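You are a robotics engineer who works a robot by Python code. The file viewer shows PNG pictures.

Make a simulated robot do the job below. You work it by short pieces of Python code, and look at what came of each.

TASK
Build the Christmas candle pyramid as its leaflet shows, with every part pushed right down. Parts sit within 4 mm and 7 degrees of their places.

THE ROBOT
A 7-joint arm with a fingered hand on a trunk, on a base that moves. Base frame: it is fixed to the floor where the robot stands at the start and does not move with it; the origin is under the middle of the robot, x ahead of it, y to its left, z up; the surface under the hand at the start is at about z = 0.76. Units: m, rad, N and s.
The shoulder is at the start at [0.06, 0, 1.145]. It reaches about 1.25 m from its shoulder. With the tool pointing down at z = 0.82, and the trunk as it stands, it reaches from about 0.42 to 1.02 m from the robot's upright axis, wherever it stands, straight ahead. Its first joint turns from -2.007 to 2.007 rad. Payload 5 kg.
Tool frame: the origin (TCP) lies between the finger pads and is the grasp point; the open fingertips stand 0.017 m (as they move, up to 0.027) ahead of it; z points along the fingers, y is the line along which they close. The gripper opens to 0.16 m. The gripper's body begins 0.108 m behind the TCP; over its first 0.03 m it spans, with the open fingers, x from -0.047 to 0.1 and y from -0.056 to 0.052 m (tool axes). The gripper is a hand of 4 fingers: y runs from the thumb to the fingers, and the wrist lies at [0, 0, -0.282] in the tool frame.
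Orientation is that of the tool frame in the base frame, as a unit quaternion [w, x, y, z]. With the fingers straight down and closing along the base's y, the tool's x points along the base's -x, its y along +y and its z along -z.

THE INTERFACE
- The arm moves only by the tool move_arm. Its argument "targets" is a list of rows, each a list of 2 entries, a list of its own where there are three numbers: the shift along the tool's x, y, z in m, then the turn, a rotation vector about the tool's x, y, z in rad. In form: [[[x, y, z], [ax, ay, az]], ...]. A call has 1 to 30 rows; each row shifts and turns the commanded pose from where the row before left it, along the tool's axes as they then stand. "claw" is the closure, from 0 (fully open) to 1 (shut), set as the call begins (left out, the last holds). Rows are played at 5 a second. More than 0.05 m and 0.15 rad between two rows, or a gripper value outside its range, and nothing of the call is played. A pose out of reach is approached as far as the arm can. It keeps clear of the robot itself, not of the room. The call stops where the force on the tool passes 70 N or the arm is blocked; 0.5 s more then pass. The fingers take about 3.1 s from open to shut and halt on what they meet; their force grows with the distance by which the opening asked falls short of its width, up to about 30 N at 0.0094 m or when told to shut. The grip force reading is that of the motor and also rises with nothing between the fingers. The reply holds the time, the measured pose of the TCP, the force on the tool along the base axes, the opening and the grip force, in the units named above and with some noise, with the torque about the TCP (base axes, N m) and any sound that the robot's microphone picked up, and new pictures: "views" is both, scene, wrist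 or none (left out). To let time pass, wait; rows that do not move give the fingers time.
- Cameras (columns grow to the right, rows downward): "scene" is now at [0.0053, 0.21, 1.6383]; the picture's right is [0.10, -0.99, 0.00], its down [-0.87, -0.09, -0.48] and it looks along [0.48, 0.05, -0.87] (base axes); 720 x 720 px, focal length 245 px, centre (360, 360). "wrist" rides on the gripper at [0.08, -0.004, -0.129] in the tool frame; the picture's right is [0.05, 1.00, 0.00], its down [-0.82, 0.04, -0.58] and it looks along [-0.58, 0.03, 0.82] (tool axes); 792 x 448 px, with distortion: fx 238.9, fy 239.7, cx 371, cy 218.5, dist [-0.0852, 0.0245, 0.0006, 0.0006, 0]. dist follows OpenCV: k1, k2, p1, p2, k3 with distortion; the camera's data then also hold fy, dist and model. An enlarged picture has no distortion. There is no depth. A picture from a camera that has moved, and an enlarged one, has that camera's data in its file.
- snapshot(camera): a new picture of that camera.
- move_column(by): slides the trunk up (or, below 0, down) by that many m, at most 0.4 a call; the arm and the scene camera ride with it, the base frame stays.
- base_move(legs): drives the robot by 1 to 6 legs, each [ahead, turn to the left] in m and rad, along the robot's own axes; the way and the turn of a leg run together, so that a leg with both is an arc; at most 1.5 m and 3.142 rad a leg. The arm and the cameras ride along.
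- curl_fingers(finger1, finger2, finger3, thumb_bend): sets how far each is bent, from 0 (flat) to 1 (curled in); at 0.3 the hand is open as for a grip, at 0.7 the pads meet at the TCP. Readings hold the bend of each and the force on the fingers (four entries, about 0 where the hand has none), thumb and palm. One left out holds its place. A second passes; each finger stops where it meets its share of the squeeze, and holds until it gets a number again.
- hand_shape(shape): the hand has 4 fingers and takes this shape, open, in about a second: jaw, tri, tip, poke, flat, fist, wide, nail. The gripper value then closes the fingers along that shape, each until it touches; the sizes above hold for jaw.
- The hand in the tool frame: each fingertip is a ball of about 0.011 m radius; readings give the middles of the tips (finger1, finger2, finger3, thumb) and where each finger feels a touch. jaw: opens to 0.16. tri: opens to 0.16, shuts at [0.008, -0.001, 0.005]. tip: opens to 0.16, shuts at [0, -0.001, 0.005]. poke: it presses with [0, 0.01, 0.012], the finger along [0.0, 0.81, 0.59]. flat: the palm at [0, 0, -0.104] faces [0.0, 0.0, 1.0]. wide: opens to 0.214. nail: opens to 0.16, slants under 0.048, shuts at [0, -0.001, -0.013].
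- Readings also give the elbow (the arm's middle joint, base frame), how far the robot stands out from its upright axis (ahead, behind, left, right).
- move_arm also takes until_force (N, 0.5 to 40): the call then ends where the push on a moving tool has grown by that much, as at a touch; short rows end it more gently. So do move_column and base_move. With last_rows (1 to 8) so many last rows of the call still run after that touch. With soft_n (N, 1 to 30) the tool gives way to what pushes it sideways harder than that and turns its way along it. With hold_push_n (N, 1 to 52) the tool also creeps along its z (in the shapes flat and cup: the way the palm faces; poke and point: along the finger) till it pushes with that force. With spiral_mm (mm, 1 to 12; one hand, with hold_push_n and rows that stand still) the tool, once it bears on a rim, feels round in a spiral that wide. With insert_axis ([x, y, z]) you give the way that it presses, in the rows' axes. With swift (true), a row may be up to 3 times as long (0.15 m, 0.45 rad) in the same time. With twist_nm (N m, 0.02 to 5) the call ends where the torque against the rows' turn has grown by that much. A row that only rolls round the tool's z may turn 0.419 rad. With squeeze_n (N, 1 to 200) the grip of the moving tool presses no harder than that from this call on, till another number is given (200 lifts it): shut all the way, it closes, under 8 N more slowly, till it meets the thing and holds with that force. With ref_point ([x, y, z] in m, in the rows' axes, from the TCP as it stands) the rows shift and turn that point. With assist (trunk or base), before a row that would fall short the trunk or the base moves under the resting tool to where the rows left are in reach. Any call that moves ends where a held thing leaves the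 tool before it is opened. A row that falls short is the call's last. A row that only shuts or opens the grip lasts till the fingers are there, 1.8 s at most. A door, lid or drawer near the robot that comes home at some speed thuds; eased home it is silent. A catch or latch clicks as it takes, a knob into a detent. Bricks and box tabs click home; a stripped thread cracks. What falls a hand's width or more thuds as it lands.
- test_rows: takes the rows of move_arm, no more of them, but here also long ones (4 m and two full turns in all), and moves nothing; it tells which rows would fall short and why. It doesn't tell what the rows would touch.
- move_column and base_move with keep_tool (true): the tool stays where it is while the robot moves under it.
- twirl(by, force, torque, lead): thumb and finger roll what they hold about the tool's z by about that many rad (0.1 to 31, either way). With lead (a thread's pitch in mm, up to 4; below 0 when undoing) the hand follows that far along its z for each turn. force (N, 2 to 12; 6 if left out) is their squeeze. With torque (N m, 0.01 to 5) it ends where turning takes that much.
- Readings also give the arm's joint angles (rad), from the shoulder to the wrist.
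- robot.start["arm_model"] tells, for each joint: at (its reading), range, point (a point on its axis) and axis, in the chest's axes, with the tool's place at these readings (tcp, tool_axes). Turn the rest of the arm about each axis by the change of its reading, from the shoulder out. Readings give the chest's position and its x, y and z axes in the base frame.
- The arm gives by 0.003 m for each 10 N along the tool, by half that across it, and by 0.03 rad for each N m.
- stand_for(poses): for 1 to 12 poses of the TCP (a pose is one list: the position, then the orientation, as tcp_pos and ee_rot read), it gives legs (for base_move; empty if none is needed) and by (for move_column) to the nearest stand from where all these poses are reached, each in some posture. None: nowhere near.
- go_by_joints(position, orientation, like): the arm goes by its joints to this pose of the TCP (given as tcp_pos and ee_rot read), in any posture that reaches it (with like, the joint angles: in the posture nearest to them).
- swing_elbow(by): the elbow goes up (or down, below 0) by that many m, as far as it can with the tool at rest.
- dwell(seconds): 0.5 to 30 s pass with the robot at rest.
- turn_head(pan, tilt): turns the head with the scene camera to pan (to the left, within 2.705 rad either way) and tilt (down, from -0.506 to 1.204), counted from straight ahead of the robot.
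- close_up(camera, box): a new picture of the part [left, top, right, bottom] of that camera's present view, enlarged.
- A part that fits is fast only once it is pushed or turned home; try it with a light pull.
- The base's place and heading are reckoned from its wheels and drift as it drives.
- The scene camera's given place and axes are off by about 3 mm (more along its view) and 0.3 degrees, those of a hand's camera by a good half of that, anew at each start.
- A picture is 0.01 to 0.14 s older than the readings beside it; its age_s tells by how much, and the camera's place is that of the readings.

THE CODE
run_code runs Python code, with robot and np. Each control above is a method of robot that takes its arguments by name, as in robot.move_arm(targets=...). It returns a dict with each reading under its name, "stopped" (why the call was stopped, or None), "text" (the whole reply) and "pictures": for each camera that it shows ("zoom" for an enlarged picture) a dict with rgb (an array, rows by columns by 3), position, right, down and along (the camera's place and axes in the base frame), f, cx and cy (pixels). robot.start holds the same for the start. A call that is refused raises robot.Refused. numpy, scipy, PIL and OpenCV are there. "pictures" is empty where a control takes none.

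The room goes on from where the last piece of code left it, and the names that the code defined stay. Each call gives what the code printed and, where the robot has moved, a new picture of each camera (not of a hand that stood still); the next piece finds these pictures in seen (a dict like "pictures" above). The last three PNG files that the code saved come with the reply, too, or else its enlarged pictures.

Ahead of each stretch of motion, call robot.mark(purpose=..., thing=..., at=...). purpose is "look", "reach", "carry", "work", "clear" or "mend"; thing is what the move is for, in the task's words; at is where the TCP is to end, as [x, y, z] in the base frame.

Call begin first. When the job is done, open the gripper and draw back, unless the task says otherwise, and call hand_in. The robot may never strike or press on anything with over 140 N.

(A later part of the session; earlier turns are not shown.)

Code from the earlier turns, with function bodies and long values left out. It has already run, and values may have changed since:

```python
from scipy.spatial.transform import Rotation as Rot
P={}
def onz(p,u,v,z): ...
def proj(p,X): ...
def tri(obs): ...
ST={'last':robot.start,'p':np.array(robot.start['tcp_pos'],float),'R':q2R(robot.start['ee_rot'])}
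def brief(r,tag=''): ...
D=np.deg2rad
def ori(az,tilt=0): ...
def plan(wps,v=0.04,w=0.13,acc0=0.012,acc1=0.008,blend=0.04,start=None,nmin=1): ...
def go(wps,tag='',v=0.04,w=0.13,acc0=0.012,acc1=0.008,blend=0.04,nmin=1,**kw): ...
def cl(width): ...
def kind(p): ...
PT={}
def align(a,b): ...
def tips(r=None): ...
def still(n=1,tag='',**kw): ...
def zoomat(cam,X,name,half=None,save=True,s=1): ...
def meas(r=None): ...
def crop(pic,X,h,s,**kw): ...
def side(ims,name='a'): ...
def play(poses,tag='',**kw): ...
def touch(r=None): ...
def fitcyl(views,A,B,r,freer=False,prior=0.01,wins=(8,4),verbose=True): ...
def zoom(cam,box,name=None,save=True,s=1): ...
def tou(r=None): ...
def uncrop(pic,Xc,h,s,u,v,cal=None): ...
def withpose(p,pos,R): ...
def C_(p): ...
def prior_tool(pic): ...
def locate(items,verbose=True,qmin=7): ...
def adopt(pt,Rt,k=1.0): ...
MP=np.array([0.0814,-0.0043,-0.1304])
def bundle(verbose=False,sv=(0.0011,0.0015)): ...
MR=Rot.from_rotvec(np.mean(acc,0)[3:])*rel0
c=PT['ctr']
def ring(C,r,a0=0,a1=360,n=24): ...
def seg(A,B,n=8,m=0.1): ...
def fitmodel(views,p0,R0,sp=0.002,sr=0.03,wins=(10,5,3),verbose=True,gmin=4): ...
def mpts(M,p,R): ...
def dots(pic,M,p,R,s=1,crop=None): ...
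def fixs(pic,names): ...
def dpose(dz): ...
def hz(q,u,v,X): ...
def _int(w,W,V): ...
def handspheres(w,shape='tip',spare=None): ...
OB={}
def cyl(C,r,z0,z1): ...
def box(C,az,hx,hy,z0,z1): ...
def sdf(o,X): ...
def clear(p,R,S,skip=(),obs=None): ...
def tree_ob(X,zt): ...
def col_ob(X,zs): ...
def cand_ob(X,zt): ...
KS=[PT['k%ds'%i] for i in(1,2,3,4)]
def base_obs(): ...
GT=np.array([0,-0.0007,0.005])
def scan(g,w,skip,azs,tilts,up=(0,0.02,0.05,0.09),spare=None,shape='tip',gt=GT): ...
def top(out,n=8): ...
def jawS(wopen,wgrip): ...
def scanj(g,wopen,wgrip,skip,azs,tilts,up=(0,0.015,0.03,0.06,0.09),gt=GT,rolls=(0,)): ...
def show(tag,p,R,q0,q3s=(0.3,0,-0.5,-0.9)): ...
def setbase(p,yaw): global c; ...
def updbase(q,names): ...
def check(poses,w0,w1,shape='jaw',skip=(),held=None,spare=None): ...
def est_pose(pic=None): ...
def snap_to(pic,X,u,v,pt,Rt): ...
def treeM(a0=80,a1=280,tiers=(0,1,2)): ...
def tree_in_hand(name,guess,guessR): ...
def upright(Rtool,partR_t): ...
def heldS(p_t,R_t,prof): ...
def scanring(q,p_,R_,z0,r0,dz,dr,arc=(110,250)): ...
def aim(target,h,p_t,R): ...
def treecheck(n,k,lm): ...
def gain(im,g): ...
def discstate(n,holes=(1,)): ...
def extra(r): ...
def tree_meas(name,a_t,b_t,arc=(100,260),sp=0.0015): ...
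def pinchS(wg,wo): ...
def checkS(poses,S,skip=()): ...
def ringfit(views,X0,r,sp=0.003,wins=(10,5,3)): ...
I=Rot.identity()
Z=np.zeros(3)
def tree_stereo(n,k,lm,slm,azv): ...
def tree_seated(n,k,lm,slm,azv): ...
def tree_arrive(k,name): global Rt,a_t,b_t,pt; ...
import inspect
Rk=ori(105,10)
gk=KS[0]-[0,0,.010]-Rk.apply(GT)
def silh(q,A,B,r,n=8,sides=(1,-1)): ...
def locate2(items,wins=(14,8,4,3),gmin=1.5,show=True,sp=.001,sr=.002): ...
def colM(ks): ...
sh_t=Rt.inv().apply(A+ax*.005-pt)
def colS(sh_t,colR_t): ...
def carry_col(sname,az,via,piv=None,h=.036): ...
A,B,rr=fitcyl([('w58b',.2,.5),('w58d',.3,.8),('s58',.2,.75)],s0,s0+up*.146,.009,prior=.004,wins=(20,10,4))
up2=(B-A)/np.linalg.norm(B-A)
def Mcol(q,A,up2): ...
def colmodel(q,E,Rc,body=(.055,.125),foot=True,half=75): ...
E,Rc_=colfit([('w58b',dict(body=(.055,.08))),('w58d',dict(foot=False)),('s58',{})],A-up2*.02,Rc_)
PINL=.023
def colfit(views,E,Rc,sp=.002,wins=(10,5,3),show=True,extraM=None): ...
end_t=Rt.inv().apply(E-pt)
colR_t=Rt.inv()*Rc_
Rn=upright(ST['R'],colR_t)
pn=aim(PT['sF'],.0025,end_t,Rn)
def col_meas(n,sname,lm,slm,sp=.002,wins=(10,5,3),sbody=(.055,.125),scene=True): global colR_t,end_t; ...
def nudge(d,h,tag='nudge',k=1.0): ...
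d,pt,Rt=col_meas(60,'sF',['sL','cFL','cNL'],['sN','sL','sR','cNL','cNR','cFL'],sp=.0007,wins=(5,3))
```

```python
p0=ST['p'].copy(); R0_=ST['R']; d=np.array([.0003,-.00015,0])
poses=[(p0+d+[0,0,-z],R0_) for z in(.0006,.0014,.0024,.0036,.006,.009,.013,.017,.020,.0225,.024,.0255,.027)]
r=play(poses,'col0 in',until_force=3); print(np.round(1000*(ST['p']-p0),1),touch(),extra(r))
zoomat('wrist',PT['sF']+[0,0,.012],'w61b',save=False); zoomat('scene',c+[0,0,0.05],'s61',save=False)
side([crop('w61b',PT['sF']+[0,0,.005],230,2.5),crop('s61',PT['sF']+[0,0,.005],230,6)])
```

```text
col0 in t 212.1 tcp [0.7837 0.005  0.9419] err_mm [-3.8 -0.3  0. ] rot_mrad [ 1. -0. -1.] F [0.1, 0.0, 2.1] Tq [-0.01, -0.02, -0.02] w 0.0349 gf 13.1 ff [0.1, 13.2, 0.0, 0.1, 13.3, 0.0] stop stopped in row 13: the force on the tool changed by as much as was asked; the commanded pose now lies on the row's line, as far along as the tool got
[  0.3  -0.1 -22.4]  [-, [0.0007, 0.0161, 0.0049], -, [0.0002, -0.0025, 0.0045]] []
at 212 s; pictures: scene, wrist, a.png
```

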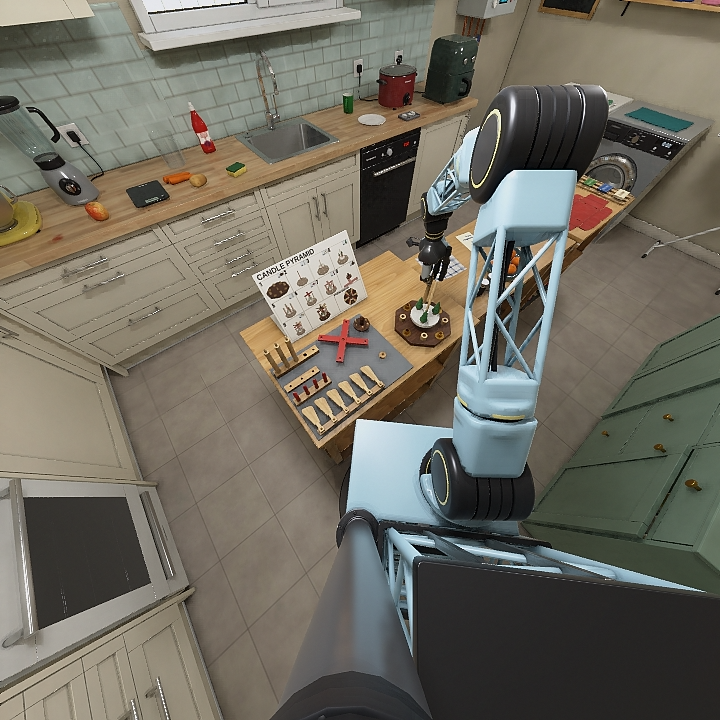

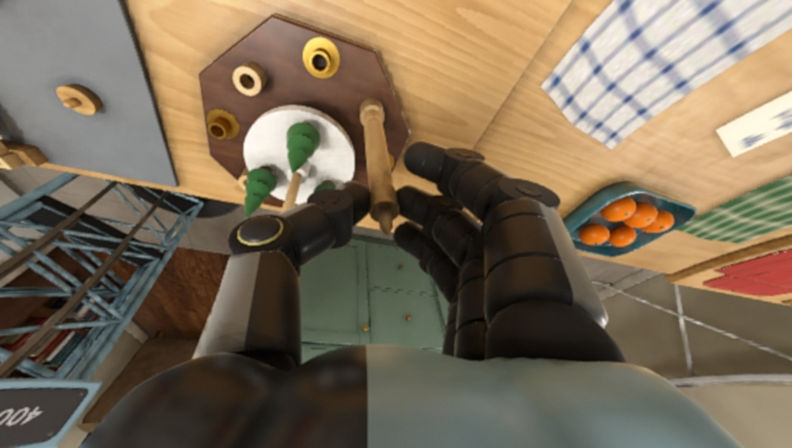

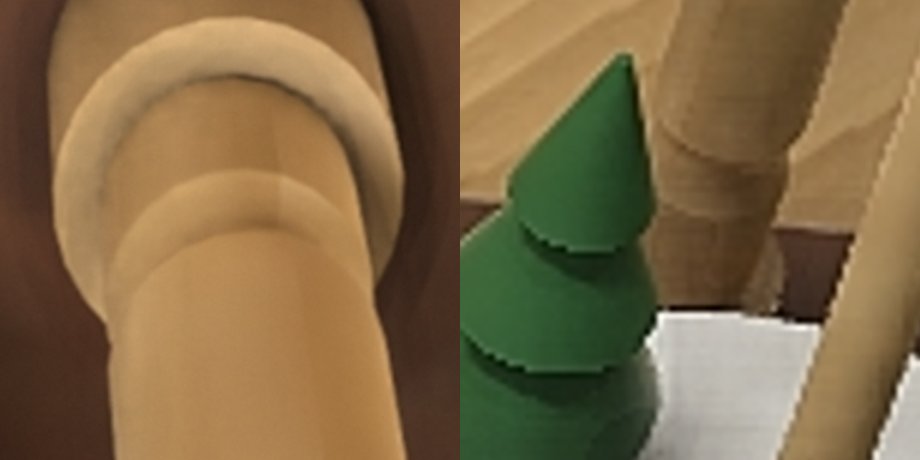

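```python
T=PT['sF']
print('socket foot',scanring(C_('w58b'),T,I,-.022,.013,.005,.0002,arc=(0,120)),'socket top',scanring(C_('w58b'),T,I,0,.013,.001,.0004,arc=(0,120)))
print('hole floor',scanring(C_('w58b'),T,I,-.022,.007,.006,.0002,arc=(215,265)))
zoom('wrist',[230,10,510,168],'w61c',save=False)
pt,Rt=locate([('w61c',['sL','cFL','cNL']),('w61b',[])])
print('top',scanring(P['w61b'],T,I,0,.013,.001,.0003,arc=(-10,130)),'shoulder',scanring(P['w61b'],T,I,.002,.0095,.003,.0002,arc=(0,120)))
print('TCP moved',np.round(1000*(pt-np.array([0.7849,0.006,0.9643])),1))
```

```text
socket foot [ 4.3697 -0.0194  0.0132] socket top [8.1806 0.0004 0.0131]
hole floor [ 5.2049 -0.0208  0.0068]
locate ['sL', 'cFL'] maxres 0.3 true [0.7846 0.0061 0.942 ] -reading [0.9 1.1 0.1] -cmd [-3.   0.7  0.1] [ 1.  0. -1.]
top [8.0408 0.0004 0.013 ] shoulder [5.7166 0.0014 0.0097]
TCP moved [ -0.3   0.1 -22.3]
at 212 s; pictures: 437_zoom.png
```

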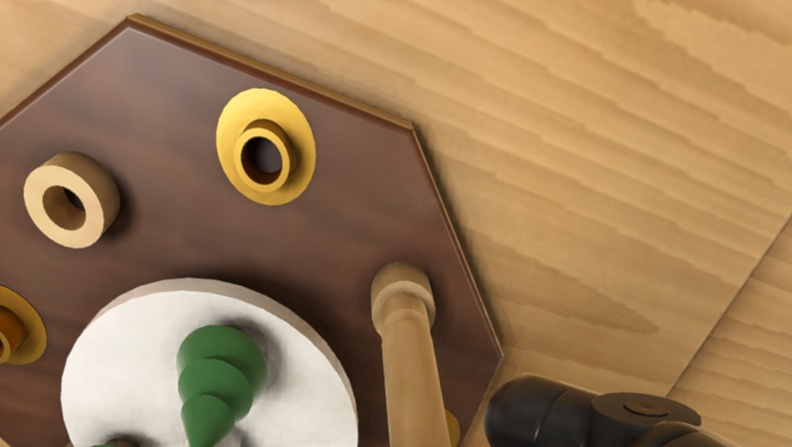

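```python
robot.mark(purpose='work',thing='column',at=(ST['p']-[0,0,.001]).tolist())
p0=ST['p'].copy(); z0=meas()[0][2]
r=play([(p0+[0,0,-z],ST['R']) for z in(.0012,.0024,.0034)],'press',until_force=7); print(np.round(1000*(ST['p']-p0),1),touch(),extra(r))
zoomat('wrist',T+[0,0,.012],'w62b',save=False); zoom('wrist',[230,10,510,168],'w62c',save=False)
pt,Rt=locate([('w62c',['sL','cFL','cNL']),('w62b',[])])
print('top',scanring(P['w62b'],T,I,0,.013,.001,.0003,arc=(-10,130)),'shoulder',scanring(P['w62b'],T,I,.001,.0095,.003,.0002,arc=(0,120)))
side([crop('w61b',T+[0,0,.005],230,2.5),crop('w62b',T+[0,0,.005],230,2.5)])
```

```text
press t 213.5 tcp [0.7842 0.0045 0.9417] err_mm [-3.3 -0.8  0. ] rot_mrad [ 1. -0. -1.] F [0.4, 0.2, 2.1] Tq [-0.01, -0.01, 0.0] w 0.0348 gf 13.5 ff [0.1, 13.4, 0.1, 0.0, 13.5, 0.0] stop stopped in row 3: the force on the tool changed by as much as was asked; the commanded pose now lies on the row's line, as far along as the tool got
[ 0.   0.  -0.2]  [-, [-0.0009, 0.0164, 0.005], -, [0.0001, -0.0011, 0.0042]] []
locate ['sL', 'cFL'] maxres 0.3 true [0.7851 0.0056 0.9418] -reading [0.9 1.1 0.1] -cmd [-2.4  0.2  0.1] [ 1.  1. -1.]
top [7.8646 0.0004 0.013 ] shoulder [5.4682 0.0014 0.0097]
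at 214 s; pictures: scene, wrist, a.png
```

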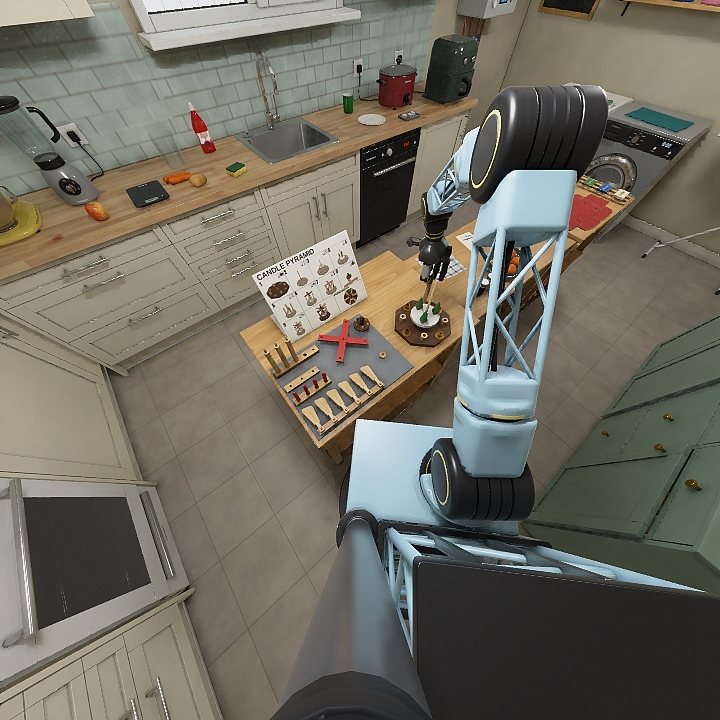

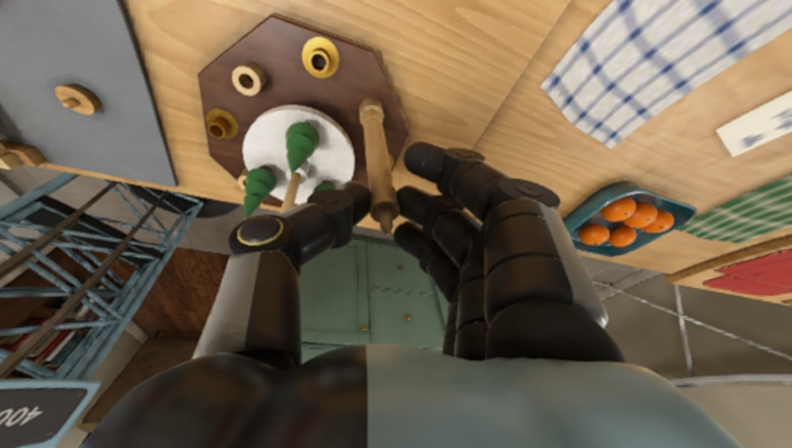

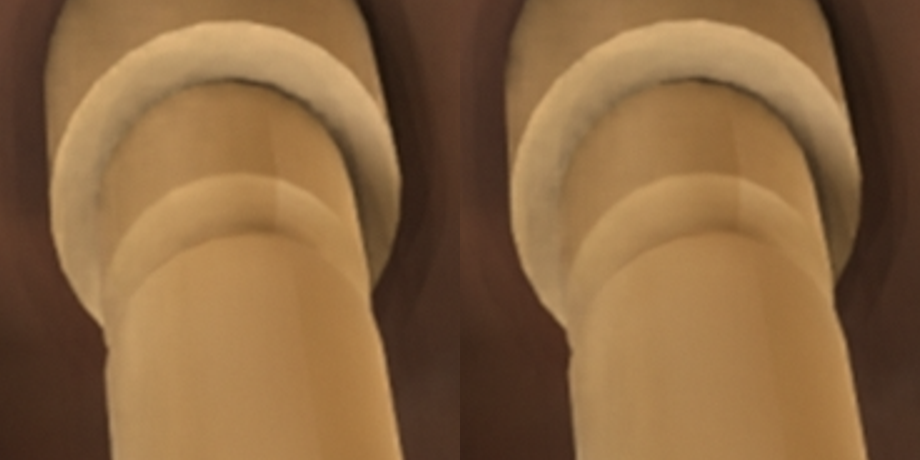

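```python
CSH=.9362-.770+.7831   # top shoulder of a placed column
print(CSH)
def to_col(k,via,sname,wrel=.045):
    global gk
    p0=ST['p'].copy(); R0_=ST['R']; t_=tou(); yo=(t_[1][1]+t_[3][1])/2+.0007; sy=R0_.apply([0,yo,0])
    rel=[(p0+[0,0,.0005],R0_),(p0+[0,0,.001],R0_),(p0+sy*.4+[0,0,.002],R0_),(p0+sy*.8+[0,0,.005],R0_)]
    gk=KS[k]-[0,0,.010]-Rk.apply(GT)
    wps=[(p0+sy+[0,0,.065],R0_)]+[(np.array(x),ori(a,10)) for x,a in via]+[(gk+[0,0,.075],Rk),(gk+[0,0,.042],Rk)]
    poses=plan(wps,v=.048,w=.145,start=rel[-1],acc0=.008,blend=.04)
    OB['pcol'+sname]=col_ob(PT[sname],CSH)
    cs=[clear(p,R,handspheres(.04 if i<4 else .034,'jaw')) for i,(p,R) in enumerate(poses)]; print([(round(a*1000),b) for a,b in cs],len(poses))
    return rel,poses,min(a for a,b in cs[3:])
rel,poses,m=to_col(1,[((.76,.12,1.04),70),((.55,.39,1.04),98)],'sF')
assert m>.008
robot.mark(purpose='clear',thing='column',at=(ST['p']+[0,0,.065]).tolist())
play(rel,'release',claw=cl(.045))
robot.mark(purpose='reach',thing='column',at=gk.tolist())
play(poses[:5],'rise') if False else None
play(poses,'to col1',claw=cl(.036))
zoom('wrist',[240,20,500,227],'w63',save=False); zoom('wrist',[300,115,432,190],'w63b',save=False)
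pt,Rt=locate2([('w63b',colM([1,2])),('w63',lambda q: colM([2,3])(q))])
```

```text
0.9493
[(9, 'pcolsF'), (10, 'pcolsF'), (17, 'pcolsF'), (30, 'pcolsF'), (39, 'pcolsF'), (61, 'pcolsF'), (95, 'shaft'), (118, 'shaft'), (150, 'shaft'), (186, 'hub'), (185, 'hub'), (182, 'leaflet'), (177, 'leaflet'), (150, 'col1'), (108, 'col1'), (73, 'col1'), (51, 'col1'), (39, 'col1'), (27, 'col1'), (19, 'col1'), (16, 'col1')] 21
release t 215.8 tcp [0.789  0.0007 0.9468] err_mm [-4.3 -1.3 -0.3] rot_mrad [2. 3. 3.] F [0.2, -0.3, 0.2] Tq [0.0, 0.0, 0.03] w 0.0462 gf 0.0 ff [0.0, 0.1, 0.0, 0.0, 0.0, 0.1] stop None
to col1 t 220.3 tcp [0.4486 0.5062 0.9724] err_mm [-1.3 -0.6 -0.8] rot_mrad [-0. -7. -3.] F [0.1, 0.2, 0.0] Tq [0.0, 0.0, -0.01] w 0.0369 gf 0.0 ff [0.1, 0.1, 0.0, 0.1, 0.0, 0.1] stop None
fit n [74, 85] of [88, 88] med px 0.32
true [0.4481 0.5083 0.9723] -reading [-0.5  2.1 -0.1] -cmd [-1.8  1.4 -0.8] [-2. -2. -4.]
at 220 s; pictures: scene, wrist, a.png
```

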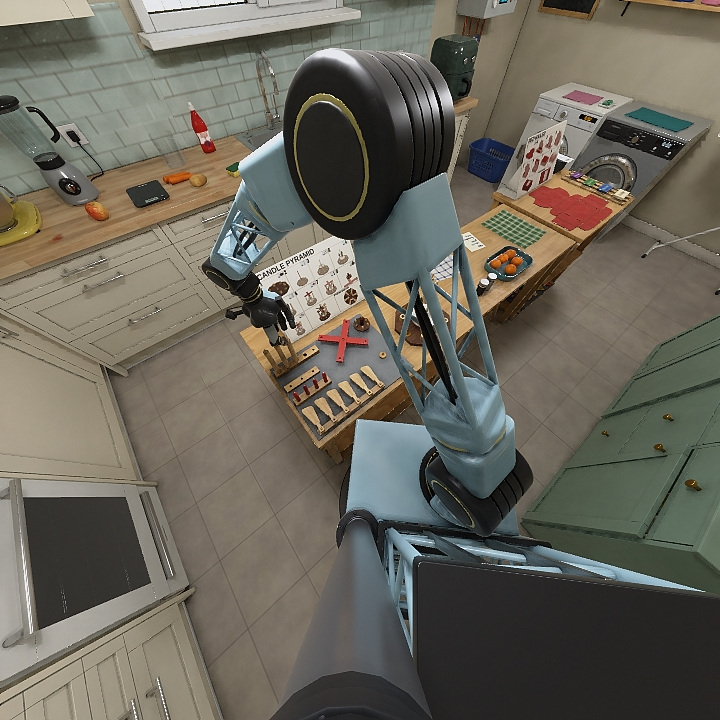

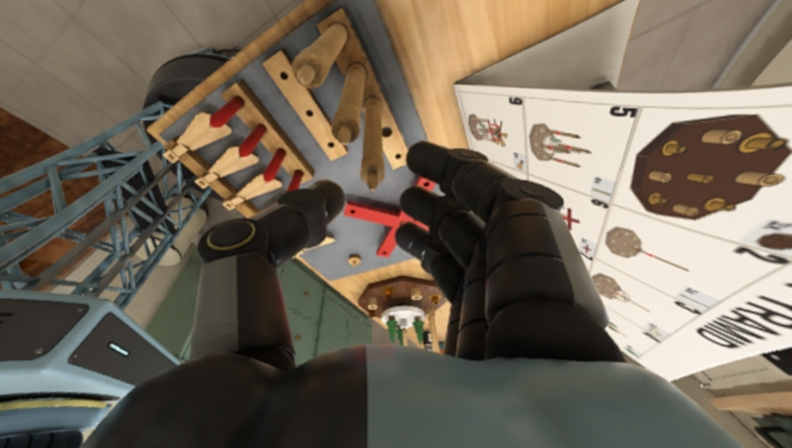

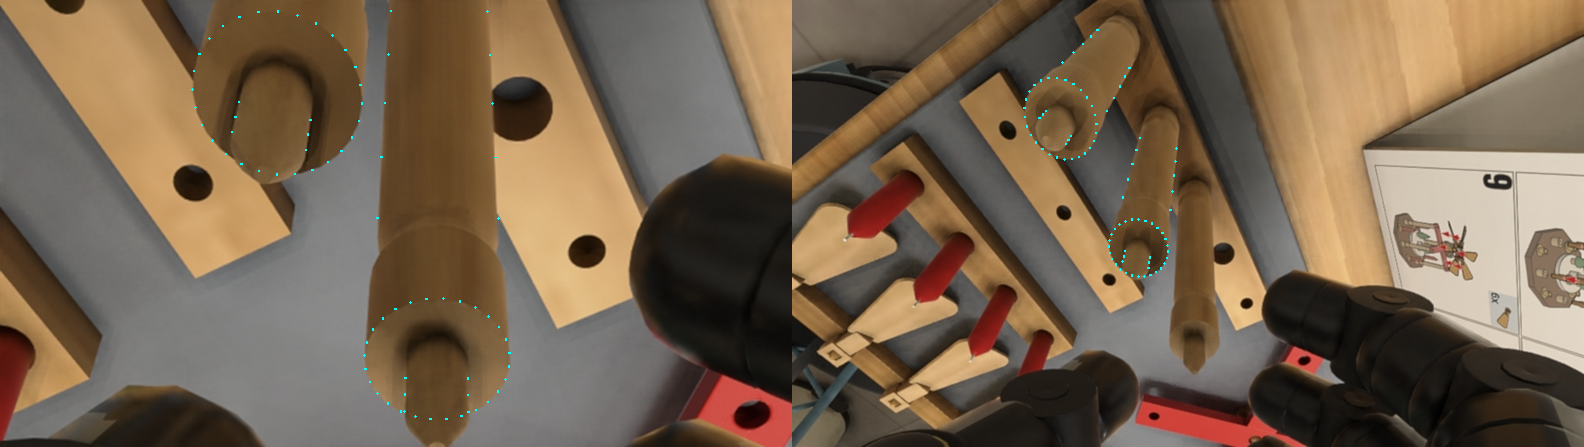

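```python
def pick_col(k,n,pt,Rt,kk=.6):
    global colR_t,sh_t,end_t
    adopt(pt,Rt,kk)
    go([(gk+[0,0,.02],Rk),(gk,Rk)],'down',v=.014,acc0=.006,acc1=.004,blend=.01)
    still(1,'close',claw=cl(.012)); print(touch(),tips())
    zoom('wrist',[240,20,500,227],'w%s'%n,save=False); zoom('wrist',[300,130,432,205],'w%sb'%n,save=False); zoomat('scene',KS[k]-[0,0,.06],'s%s'%n,half=40,save=False)
    nb=[j for j in(k+1,k+2) if j<4]
    pt,Rt=locate2([('w%sb'%n,colM(nb[:1])),('w%s'%n,colM(nb))],show=False) if nb else prior_tool('w%s'%n)
    if not nb:
        for s_ in('','b'): P['w%s%s'%(n,s_)]=withpose(P['w%s%s'%(n,s_)],pt+Rt.apply(MP),Rt*MR)
    t_=tou(); topc=pt+Rt.apply((t_[1]+t_[3])/2); foot=np.r_[KS[k][:2],.785]
    A,B,rr=fitcyl([('w%s'%n,.15,.8),('s%s'%n,.15,.7)],foot,topc,.009,prior=.001); ax=(B-A)/np.linalg.norm(B-A)
    print('grip centre',np.round(1000*(topc-KS[k]),1),'fit',np.round(1000*(A-foot),1),np.round(1000*(B-topc),1),'axis',ax)
    colR_t=Rt.inv()*align([0,0,1],ax); sh_t=Rt.inv().apply(A+ax*.005-pt); end_t=Rt.inv().apply(A-ax*.015-pt)
    side([dots('w%s'%n,silh(P['w%s'%n],A,B,.009),Z,I,s=1.3),dots('s%s'%n,silh(C_('s%s'%n),A,B,.009),Z,I,s=.8)])
    OB.pop('col%d'%k,None)
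pick_col(1,64,pt,Rt)
```

```text
down t 221.8 tcp [0.45   0.5056 0.9311] err_mm [ 0.1 -1.2 -0.1] rot_mrad [-0. -7. -3.] F [0.6, -0.4, 0.0] Tq [-0.02, 0.01, 0.0] w 0.0369 gf 0.2 ff [0.0, 0.1, 0.1, 0.1, 0.1, 0.0] stop None
close t 223.3 tcp [0.4501 0.5057 0.931 ] err_mm [ 0.2 -1.1 -0.2] rot_mrad [-0. -7. -1.] F [1.0, -0.1, 0.8] Tq [0.0, -0.05, 0.04] w 0.0164 gf 18.4 ff [0.0, 9.6, 0.1, 0.0, 9.2, 0.1] stop None
 [-, [-0.0004, 0.0139, 0.0066], -, [-0.0001, -0.0043, 0.0017]] (array([0.0004, 0.0218, 0.0061]), array([-0.0003, -0.0139,  0.0011]))
fit n [28, 81] of [44, 88] med px 0.28
true [0.4498 0.5069 0.9315] -reading [-0.3  1.2  0.5] -cmd [-0.2  0.   0.4] [-4. -4. -2.]
cyl n [45, 60] med res 0.32 dia 18.0
grip centre [ 5.2  1.3 -8.7] fit [-0.9  0.1  0. ] [ 1.3  0.5 -0.1] axis [0.0524 0.0123 0.9986]
at 223 s; pictures: scene, wrist, a.png
```

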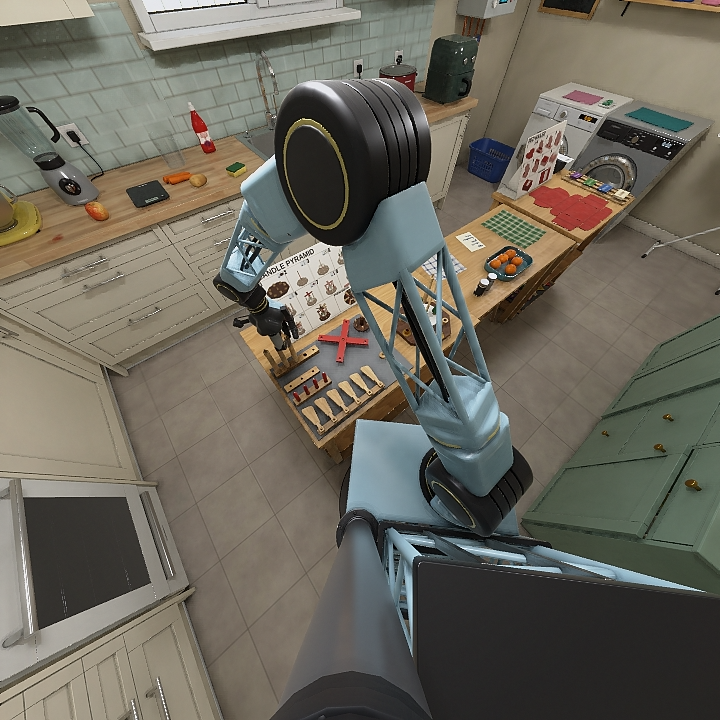

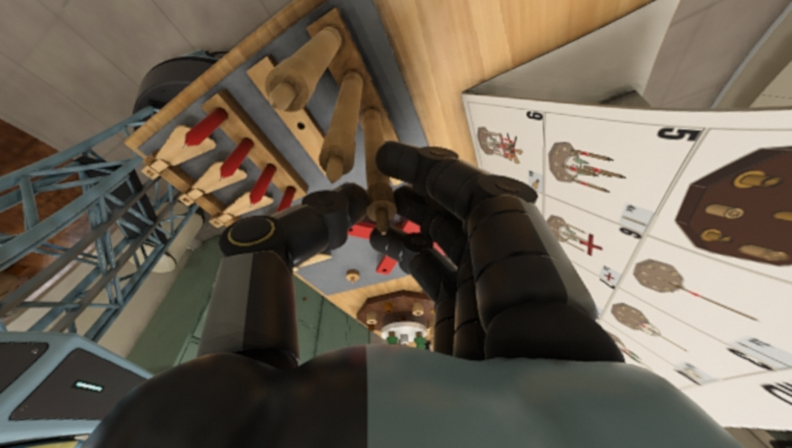

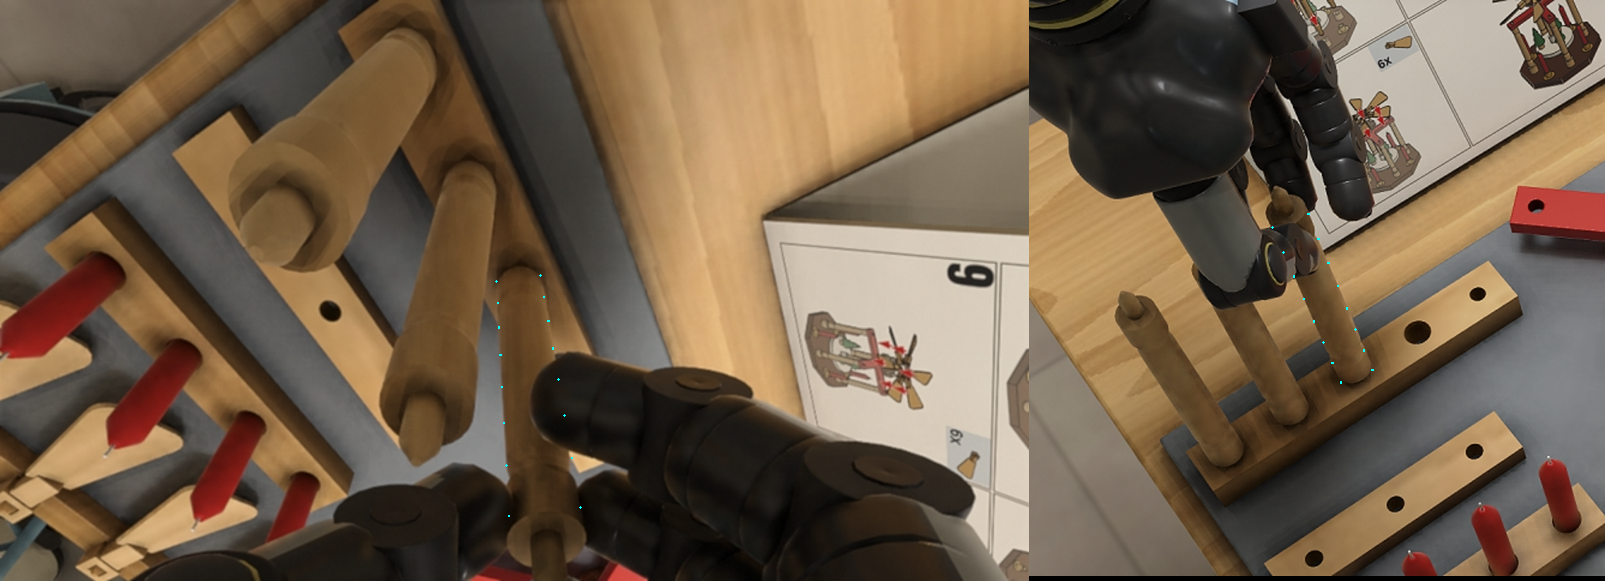

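```python
def colmodel(q,E,Rc,body=(.055,.125),foot=True,half=75,sides=(1,-1)):
    ql=dict(position=Rc.inv().apply(q['position']-E)); a=np.rad2deg(np.arctan2(ql['position'][1],ql['position'][0]))
    M=silh(ql,[0,0,body[0]],[0,0,body[1]],.009,10,sides) if body else []
    if foot: M+=[ring([0,0,0],.0068,a-half,a+half,24),ring([0,0,PINL],.0095,a-half,a+half,12)]+silh(ql,[0,0,.001],[0,0,.010],.0068,4)+silh(ql,[0,0,PINL+.002],[0,0,PINL+.012],.0095,4)
    return M
q=P['w64']; a_,b_=silh(q,KS[1]-[0,0,.1],KS[1],.009); LEFT=(1,) if proj(q,a_[0])[0,0]<proj(q,b_[0])[0,0] else (-1,); print(LEFT)
src=inspect.getsource(col_meas).replace("dict(foot=False)","dict(foot=False,sides=LEFT)").replace("body=(.055,.08)","body=(.055,.07)"); exec(src)
first,poses=carry_col('sR',60,[((.49,.44,.87),100),((.56,.16,.875),78),((.605,-.07,.875),64),((.68,-.105,.88),60)],h=.034)
S=np.vstack([handspheres(.016,'jaw'),colS(sh_t,colR_t)])
cs=[clear(p,R,S,skip=('racks','mat')) for p,R in first+poses]; print([(round(a*1000),b) for a,b in cs],len(poses))
assert min(a for a,b in cs)>.007
robot.mark(purpose='carry',thing='column',at=(poses[-1][0]-[0,0,.033]).tolist())
r=play(first,'lift',until_force=4)
if not r['stopped']:
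    r=play(poses,'carry'); print(touch())
    d,pt,Rt=col_meas(65,'sR',['sL','sN','cFL','cNL','cFR','cNR'],['sN','sL','cNL','cNR','cFL'],sp=.002,wins=(16,8,4,3))
```

```text
(1,)
[(11, 'col2'), (12, 'col2'), (11, 'col2'), (11, 'col2'), (11, 'col2'), (11, 'col2'), (12, 'col2'), (14, 'col2'), (17, 'col2'), (23, 'col2'), (44, 'col2'), (76, 'col2'), (68, 'cross'), (53, 'cross'), (49, 'cross'), (52, 'cross'), (51, 'cross'), (58, 'cross'), (86, 'cross'), (83, 'base'), (68, 'base'), (53, 'base'), (50, 'base'), (53, 'shaft'), (52, 'disc'), (50, 'disc'), (35, 'ptree0'), (26, 'disc'), (16, 'base'), (11, 'base')] 22
lift t 225.5 tcp [0.4387 0.504  0.958 ] err_mm [-3.3 -1.6 -0. ] rot_mrad [ 2. -2.  3.] F [-0.3, 0.3, 0.3] Tq [-0.02, -0.03, 0.0] w 0.0133 gf 4.7 ff [0.1, 1.3, 0.1, 0.0, 1.3, 0.0] stop None
carry t 230.4 tcp [ 0.6941 -0.0835  0.977 ] err_mm [-1.9  0.4 -1.4] rot_mrad [-1. -0.  6.] F [0.2, 0.6, -0.6] Tq [0.0, 0.01, -0.03] w 0.0122 gf 0.4 ff [0.1, 0.9, 0.0, 0.1, 0.8, 0.0] stop None
 [-, [-0.0004, 0.0112, 0.006], -, [0.0005, -0.0066, 0.0052]]
locate ['sN', 'cFR', 'cNR'] maxres 0.6 true [ 0.6956 -0.082   0.9766] -reading [ 1.5  1.5 -0.4] -cmd [-0.4  1.9 -1.9] [ 0. -0.  5.]
fit n [52, 2, 70] of [72, 10, 72] med px 0.32
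end vs model [-3.6  0.4 -3.5] socket resid [-0.1  0.2  0. ] END-SOCKET [-3.9  2.5  8.6] up [ 0.0285 -0.0049  0.9996]
at 230 s; pictures: scene, wrist, a.png
```

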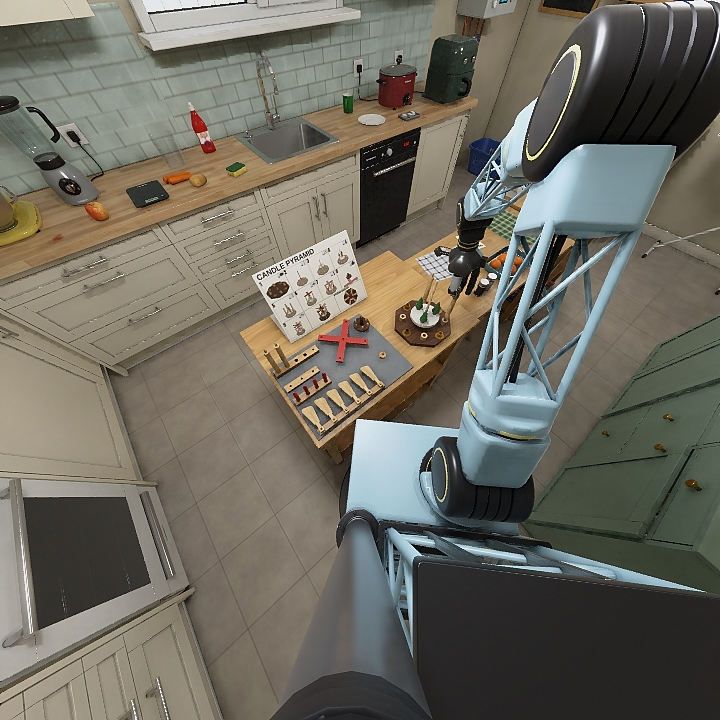

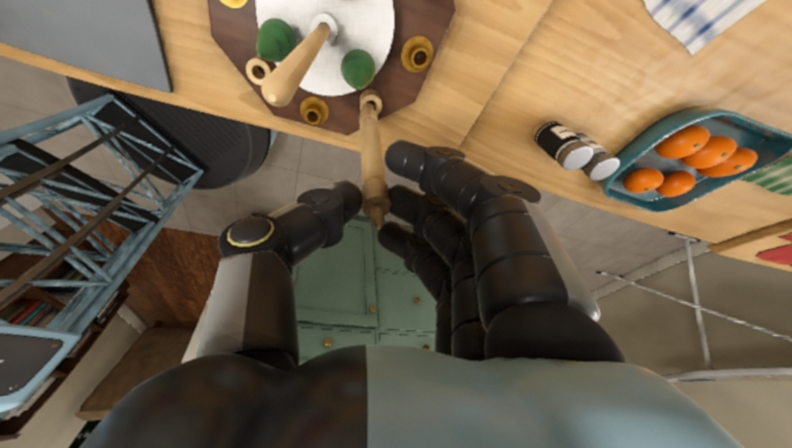

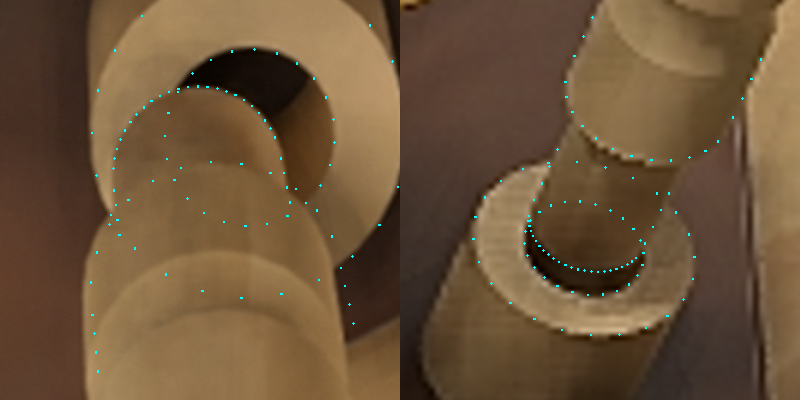

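```python
brief(robot.curl_fingers(finger2=.75,thumb_bend=.75),'tighten'); print(touch(),tips())
zoomat('wrist',PT['sR']+[0,0,.012],'w66b',save=False); zoomat('scene',c+[0,0,0.05],'s66',save=False)
side([crop('w66b',PT['sR']+[0,0,.015],260,2),crop('s66',PT['sR']+[0,0,.08],400,4)])
```

```text
tighten t 231.3 tcp [ 0.694  -0.0834  0.9771] err_mm [-2.   0.5 -1.3] rot_mrad [-1. -0.  6.] F [0.1, 0.0, -0.7] Tq [-0.03, 0.01, 0.01] w 0.0265 gf 11.9 ff [0.0, 11.7, 0.0, 0.0, 11.7, 0.0] stop None
 [-, [0.0001, 0.0157, 0.0067], -, [0.0007, -0.0016, 0.0031]] (array([-0.0002,  0.0204,  0.0069]), array([-0.0004, -0.0114,  0.0033]))
at 231 s; pictures: scene, wrist, a.png
```

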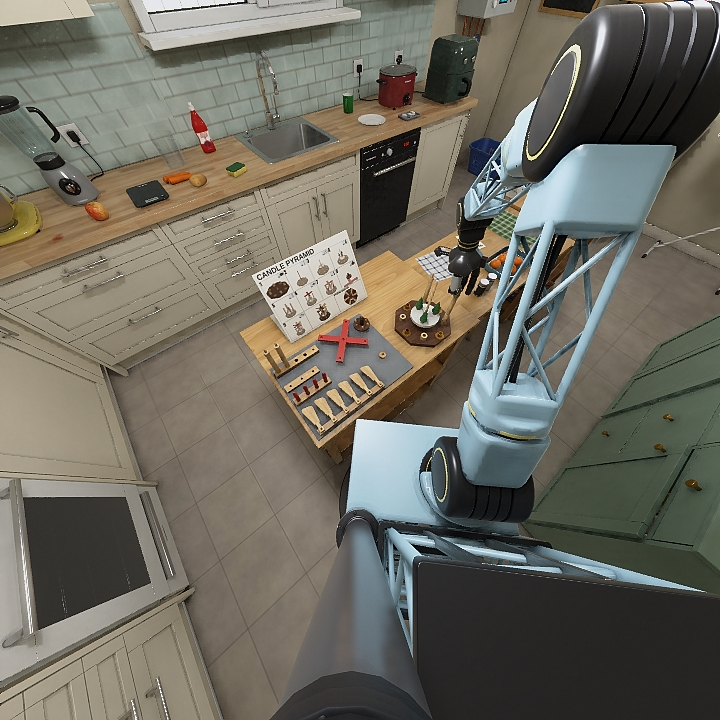

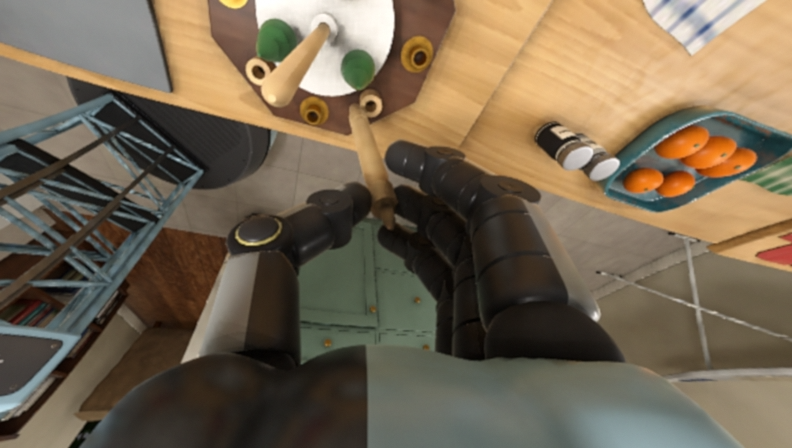

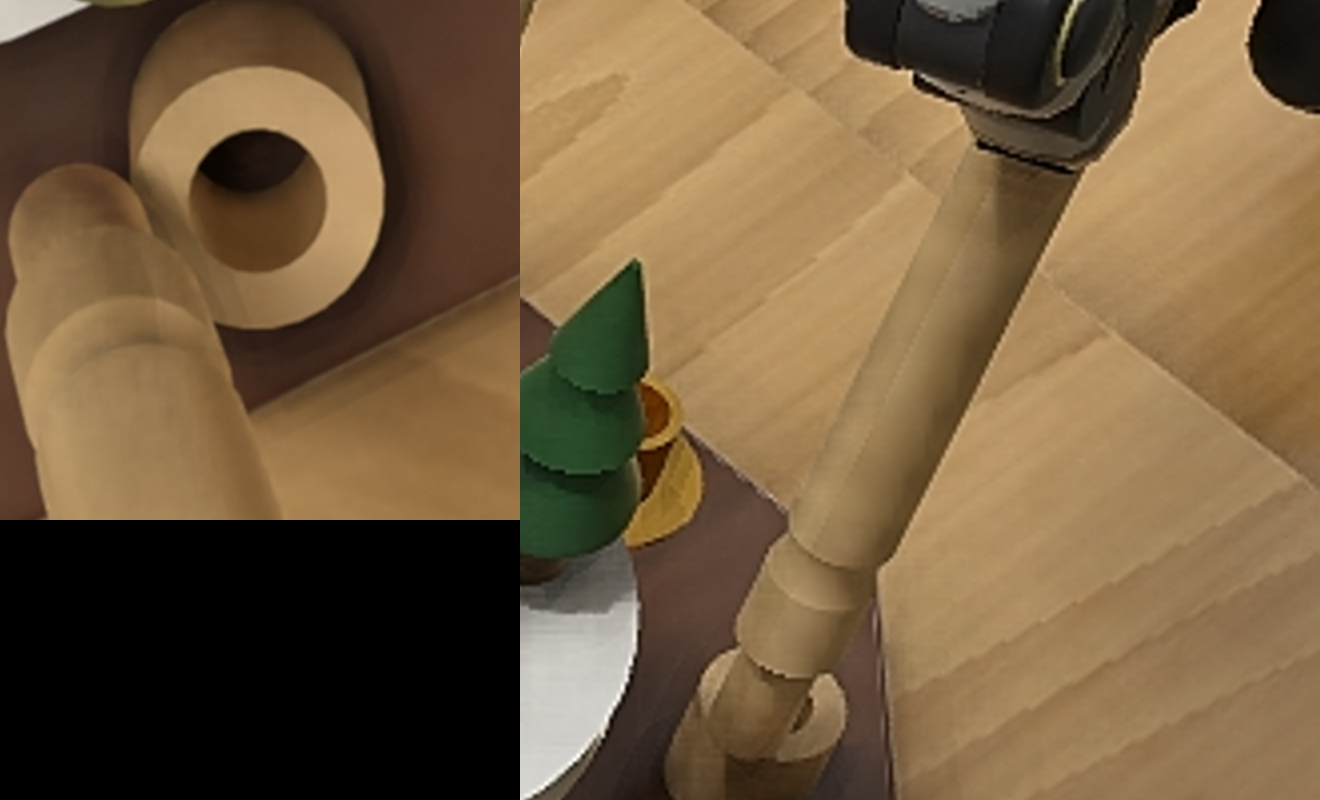

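```python
T=PT['sR']
u1=uncrop('w66b',T+[0,0,.015],260,2,78,228); u2=uncrop('s66',T+[0,0,.08],400,4,235,728)
E0,res=tri([(C_('w66b'),*u1),(C_('s66'),*u2)]); print(E0,res)
pm,Rm=prior_tool('w66b'); t_=tou(); topc=pm+Rm.apply((t_[1]+t_[3])/2)
end_t=Rm.inv().apply(E0-pm); colR_t=Rm.inv()*align([0,0,1],topc-E0); print(np.linalg.norm(topc-E0))
d,pt,Rt=col_meas(66,'sR',['sL','sN','cFL','cNL','cFR','cNR'],['sN','sL','cNL','cNR','cFL'],sp=.002,wins=(16,8,4,3))
print(end_t,np.rad2deg((Rt*colR_t).as_rotvec()))
print('top by axis vs touch',np.round(1000*(end_t+colR_t.apply([0,0,np.linalg.norm((t_[1]+t_[3])/2-end_t)])-(t_[1]+t_[3])/2),1))
```

```text
[ 0.6858 -0.0793  0.8138] [np.float64(1.1), np.float64(1.1)]
0.15938638526948434
locate ['sN', 'cFR', 'cNR'] maxres 0.5 true [ 0.6957 -0.0819  0.9766] -reading [ 1.7  1.5 -0.5] -cmd [-0.2  2.  -1.8] [ 1. -0.  5.]
fit n [70, 10, 68] of [72, 10, 72] med px 0.26
end vs model [-1.3 -0.2  0.3] socket resid [0.  0.1 0. ] END-SOCKET [-15.8   9.4  10.9] up [ 0.1068 -0.0508  0.993 ]
[ 0.0268 -0.02    0.1596] [2.9159 6.1333 0.    ]
top by axis vs touch [-0.3  0.7  0.2]
at 231 s; pictures: a.png
```

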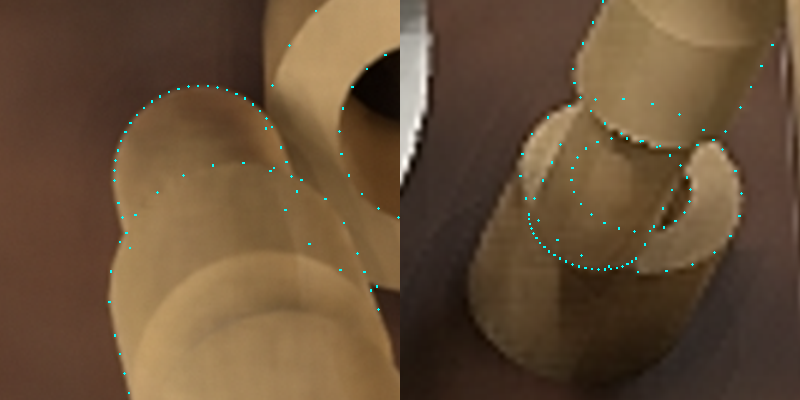

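```python
A,B,rr=fitcyl([('w66c',.1,.9),('s66',.3,.9)],c+[0,0,.06],c+[0,0,.2],.005,prior=.006,wins=(16,8,4)); print('shaft',np.round(1000*(A-c),1),np.round(1000*(B-c),1))
adopt(pt,Rt,.5)
Rn=upright(ST['R'],colR_t)
for da in(-20,-10,0,10,20):
    R_=Rot.from_euler('z',D(da))*Rn
    print(da,[(round(a*1000),b) for a,b in [clear(aim(T,h,end_t,R_),R_,handspheres(w,'jaw')) for h,w in((.003,.019),(-.02,.019),(-.02,.045),(0.01,.045),(.04,.045))]])
```

```text
cyl n [60, 56] med res 0.23 dia 10.0
shaft [-0.7  0.2 60. ] [ -0.2   0.7 200. ]
-20 [(25, 'shaft'), (19, 'shaft'), (19, 'shaft'), (28, 'shaft'), (33, 'shaft')]
-10 [(38, 'shaft'), (21, 'shaft'), (21, 'shaft'), (41, 'shaft'), (44, 'shaft')]
0 [(47, 'shaft'), (26, 'shaft'), (26, 'shaft'), (53, 'shaft'), (54, 'shaft')]
10 [(51, 'shaft'), (31, 'shaft'), (31, 'shaft'), (58, 'shaft'), (61, 'shaft')]
20 [(46, 'shaft'), (30, 'ptree0'), (34, 'shaft'), (52, 'shaft'), (54, 'shaft')]
at 231 s; pictures: none, as the robot has not moved
```

```python
E_=ST['p']+ST['R'].apply(end_t); Rm_=Rot.from_rotvec((Rn*ST['R'].inv()).as_rotvec()*.7)*ST['R']
go([(aim((E_*.3+T*.7)*[1,1,0]+[0,0,T[2]],.009,end_t,Rm_),Rm_),(aim(T,.003,end_t,Rn),Rn)],'near',v=0.007,w=.04,acc0=.003,acc1=.002,blend=.005)
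d,pt,Rt=col_meas(67,'sR',['sL','sN','cFL','cNL','cFR','cNR'],['sN','sL','cNL','cNR','cFL'],sp=.0005,wins=(5,3))
```

```text
near t 232.9 tcp [ 0.6945 -0.0857  0.9673] err_mm [ 0.3 -2.8 -1.6] rot_mrad [2. 1. 3.] F [0.2, 0.5, -0.3] Tq [-0.03, -0.04, -0.02] w 0.0265 gf 12.1 ff [0.1, 11.8, 0.0, 0.0, 11.7, 0.0] stop None
locate ['cFR', 'cNR'] maxres 0.9 true [ 0.6943 -0.0846  0.9677] -reading [-0.2  1.1  0.4] -cmd [ 0.1 -1.7 -1.1] [ 1. -0.  3.]
fit n [69, 10, 68] of [72, 10, 72] med px 0.3
end vs model [-0.2 -0.1 -0.4] socket resid [-0.1 -0.1  0. ] END-SOCKET [ 0.  -1.6  1.5] up [-0.0019  0.0005  1.    ]
at 233 s; pictures: scene, wrist, a.png
```

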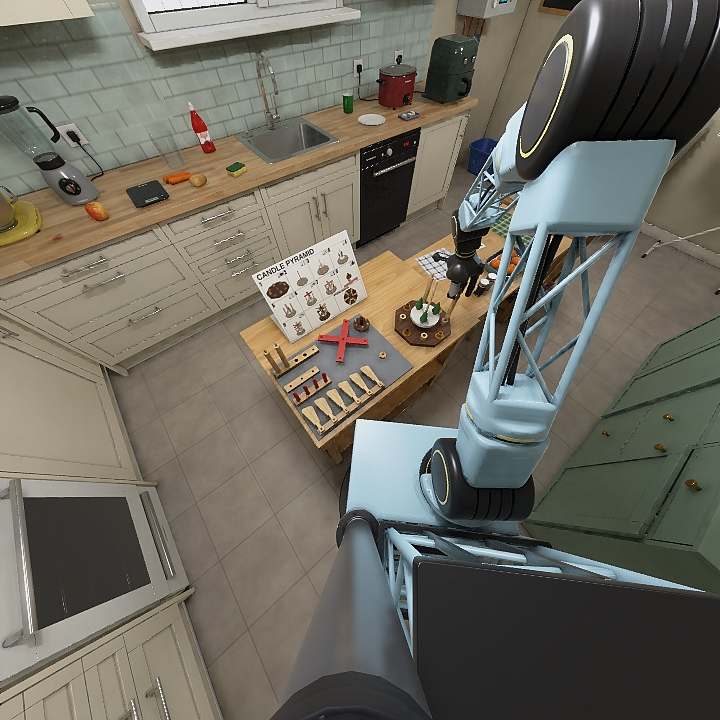

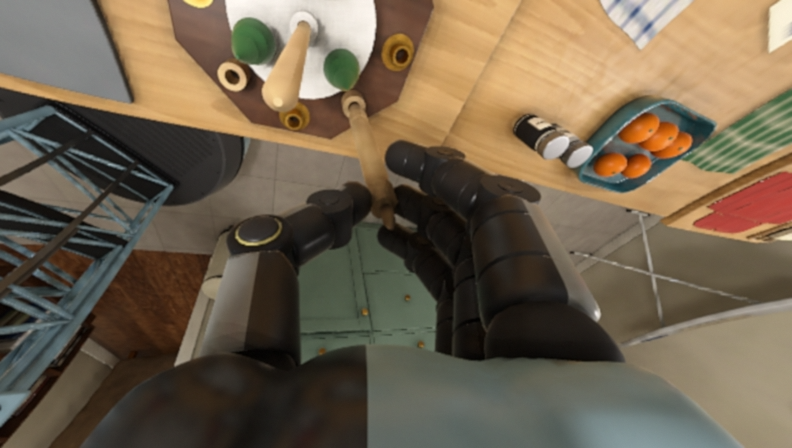

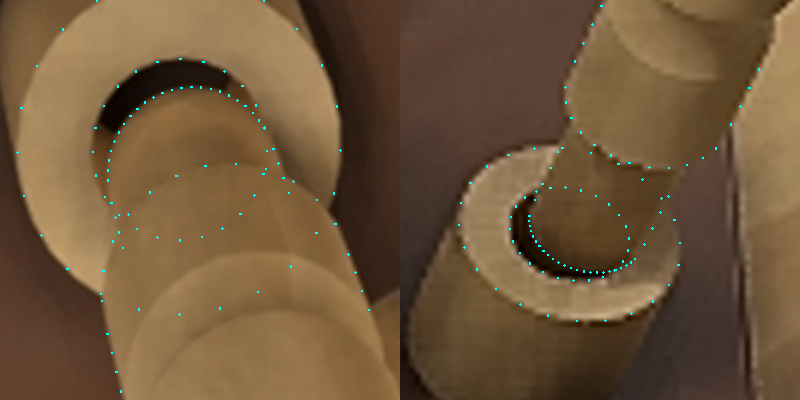

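```python
def col_in(d,sname,n,tag='in'):
    p0=ST['p'].copy(); R0_=ST['R']; m=np.array([-d[0],-d[1],0]); h=d[2]
    poses=[(p0+m*.65,R0_),(p0+m+[0,0,-max(0,h-.0013)],R0_)]+[(p0+m+[0,0,-h-z],R0_) for z in(-.0007,.0002,.0012,.0026,.005,.009,.013,.017,.0195,.021,.0225,.024,.0255)]
    r=play(poses,tag,until_force=4); print('depth',round(1000*(p0[2]-ST['p'][2]-h),1),touch(),extra(r))
    T=PT[sname]; zoomat('wrist',T+[0,0,.012],'w%sb'%n,save=False); zoomat('scene',c+[0,0,0.05],'s%s'%n,save=False)
    side([crop('w%sb'%n,T+[0,0,.005],200,2.5),crop('s%s'%n,T+[0,0,.005],200,6)])
col_in(d,'sR',68)
```

```text
in t 236.3 tcp [ 0.6955 -0.0841  0.9467] err_mm [ 1.4 -2.7  0. ] rot_mrad [2. 1. 3.] F [-0.6, -0.5, 1.3] Tq [0.01, -0.02, 0.01] w 0.0264 gf 12.2 ff [0.0, 12.3, 0.0, 0.0, 12.3, 0.1] stop stopped in row 15: the force on the tool changed by as much as was asked; the commanded pose now lies on the row's line, as far along as the tool got
depth 20.7  [-, [-0.0004, 0.0158, 0.0061], -, [-0.0009, -0.0021, 0.0044]] []
at 236 s; pictures: scene, wrist, a.png
```

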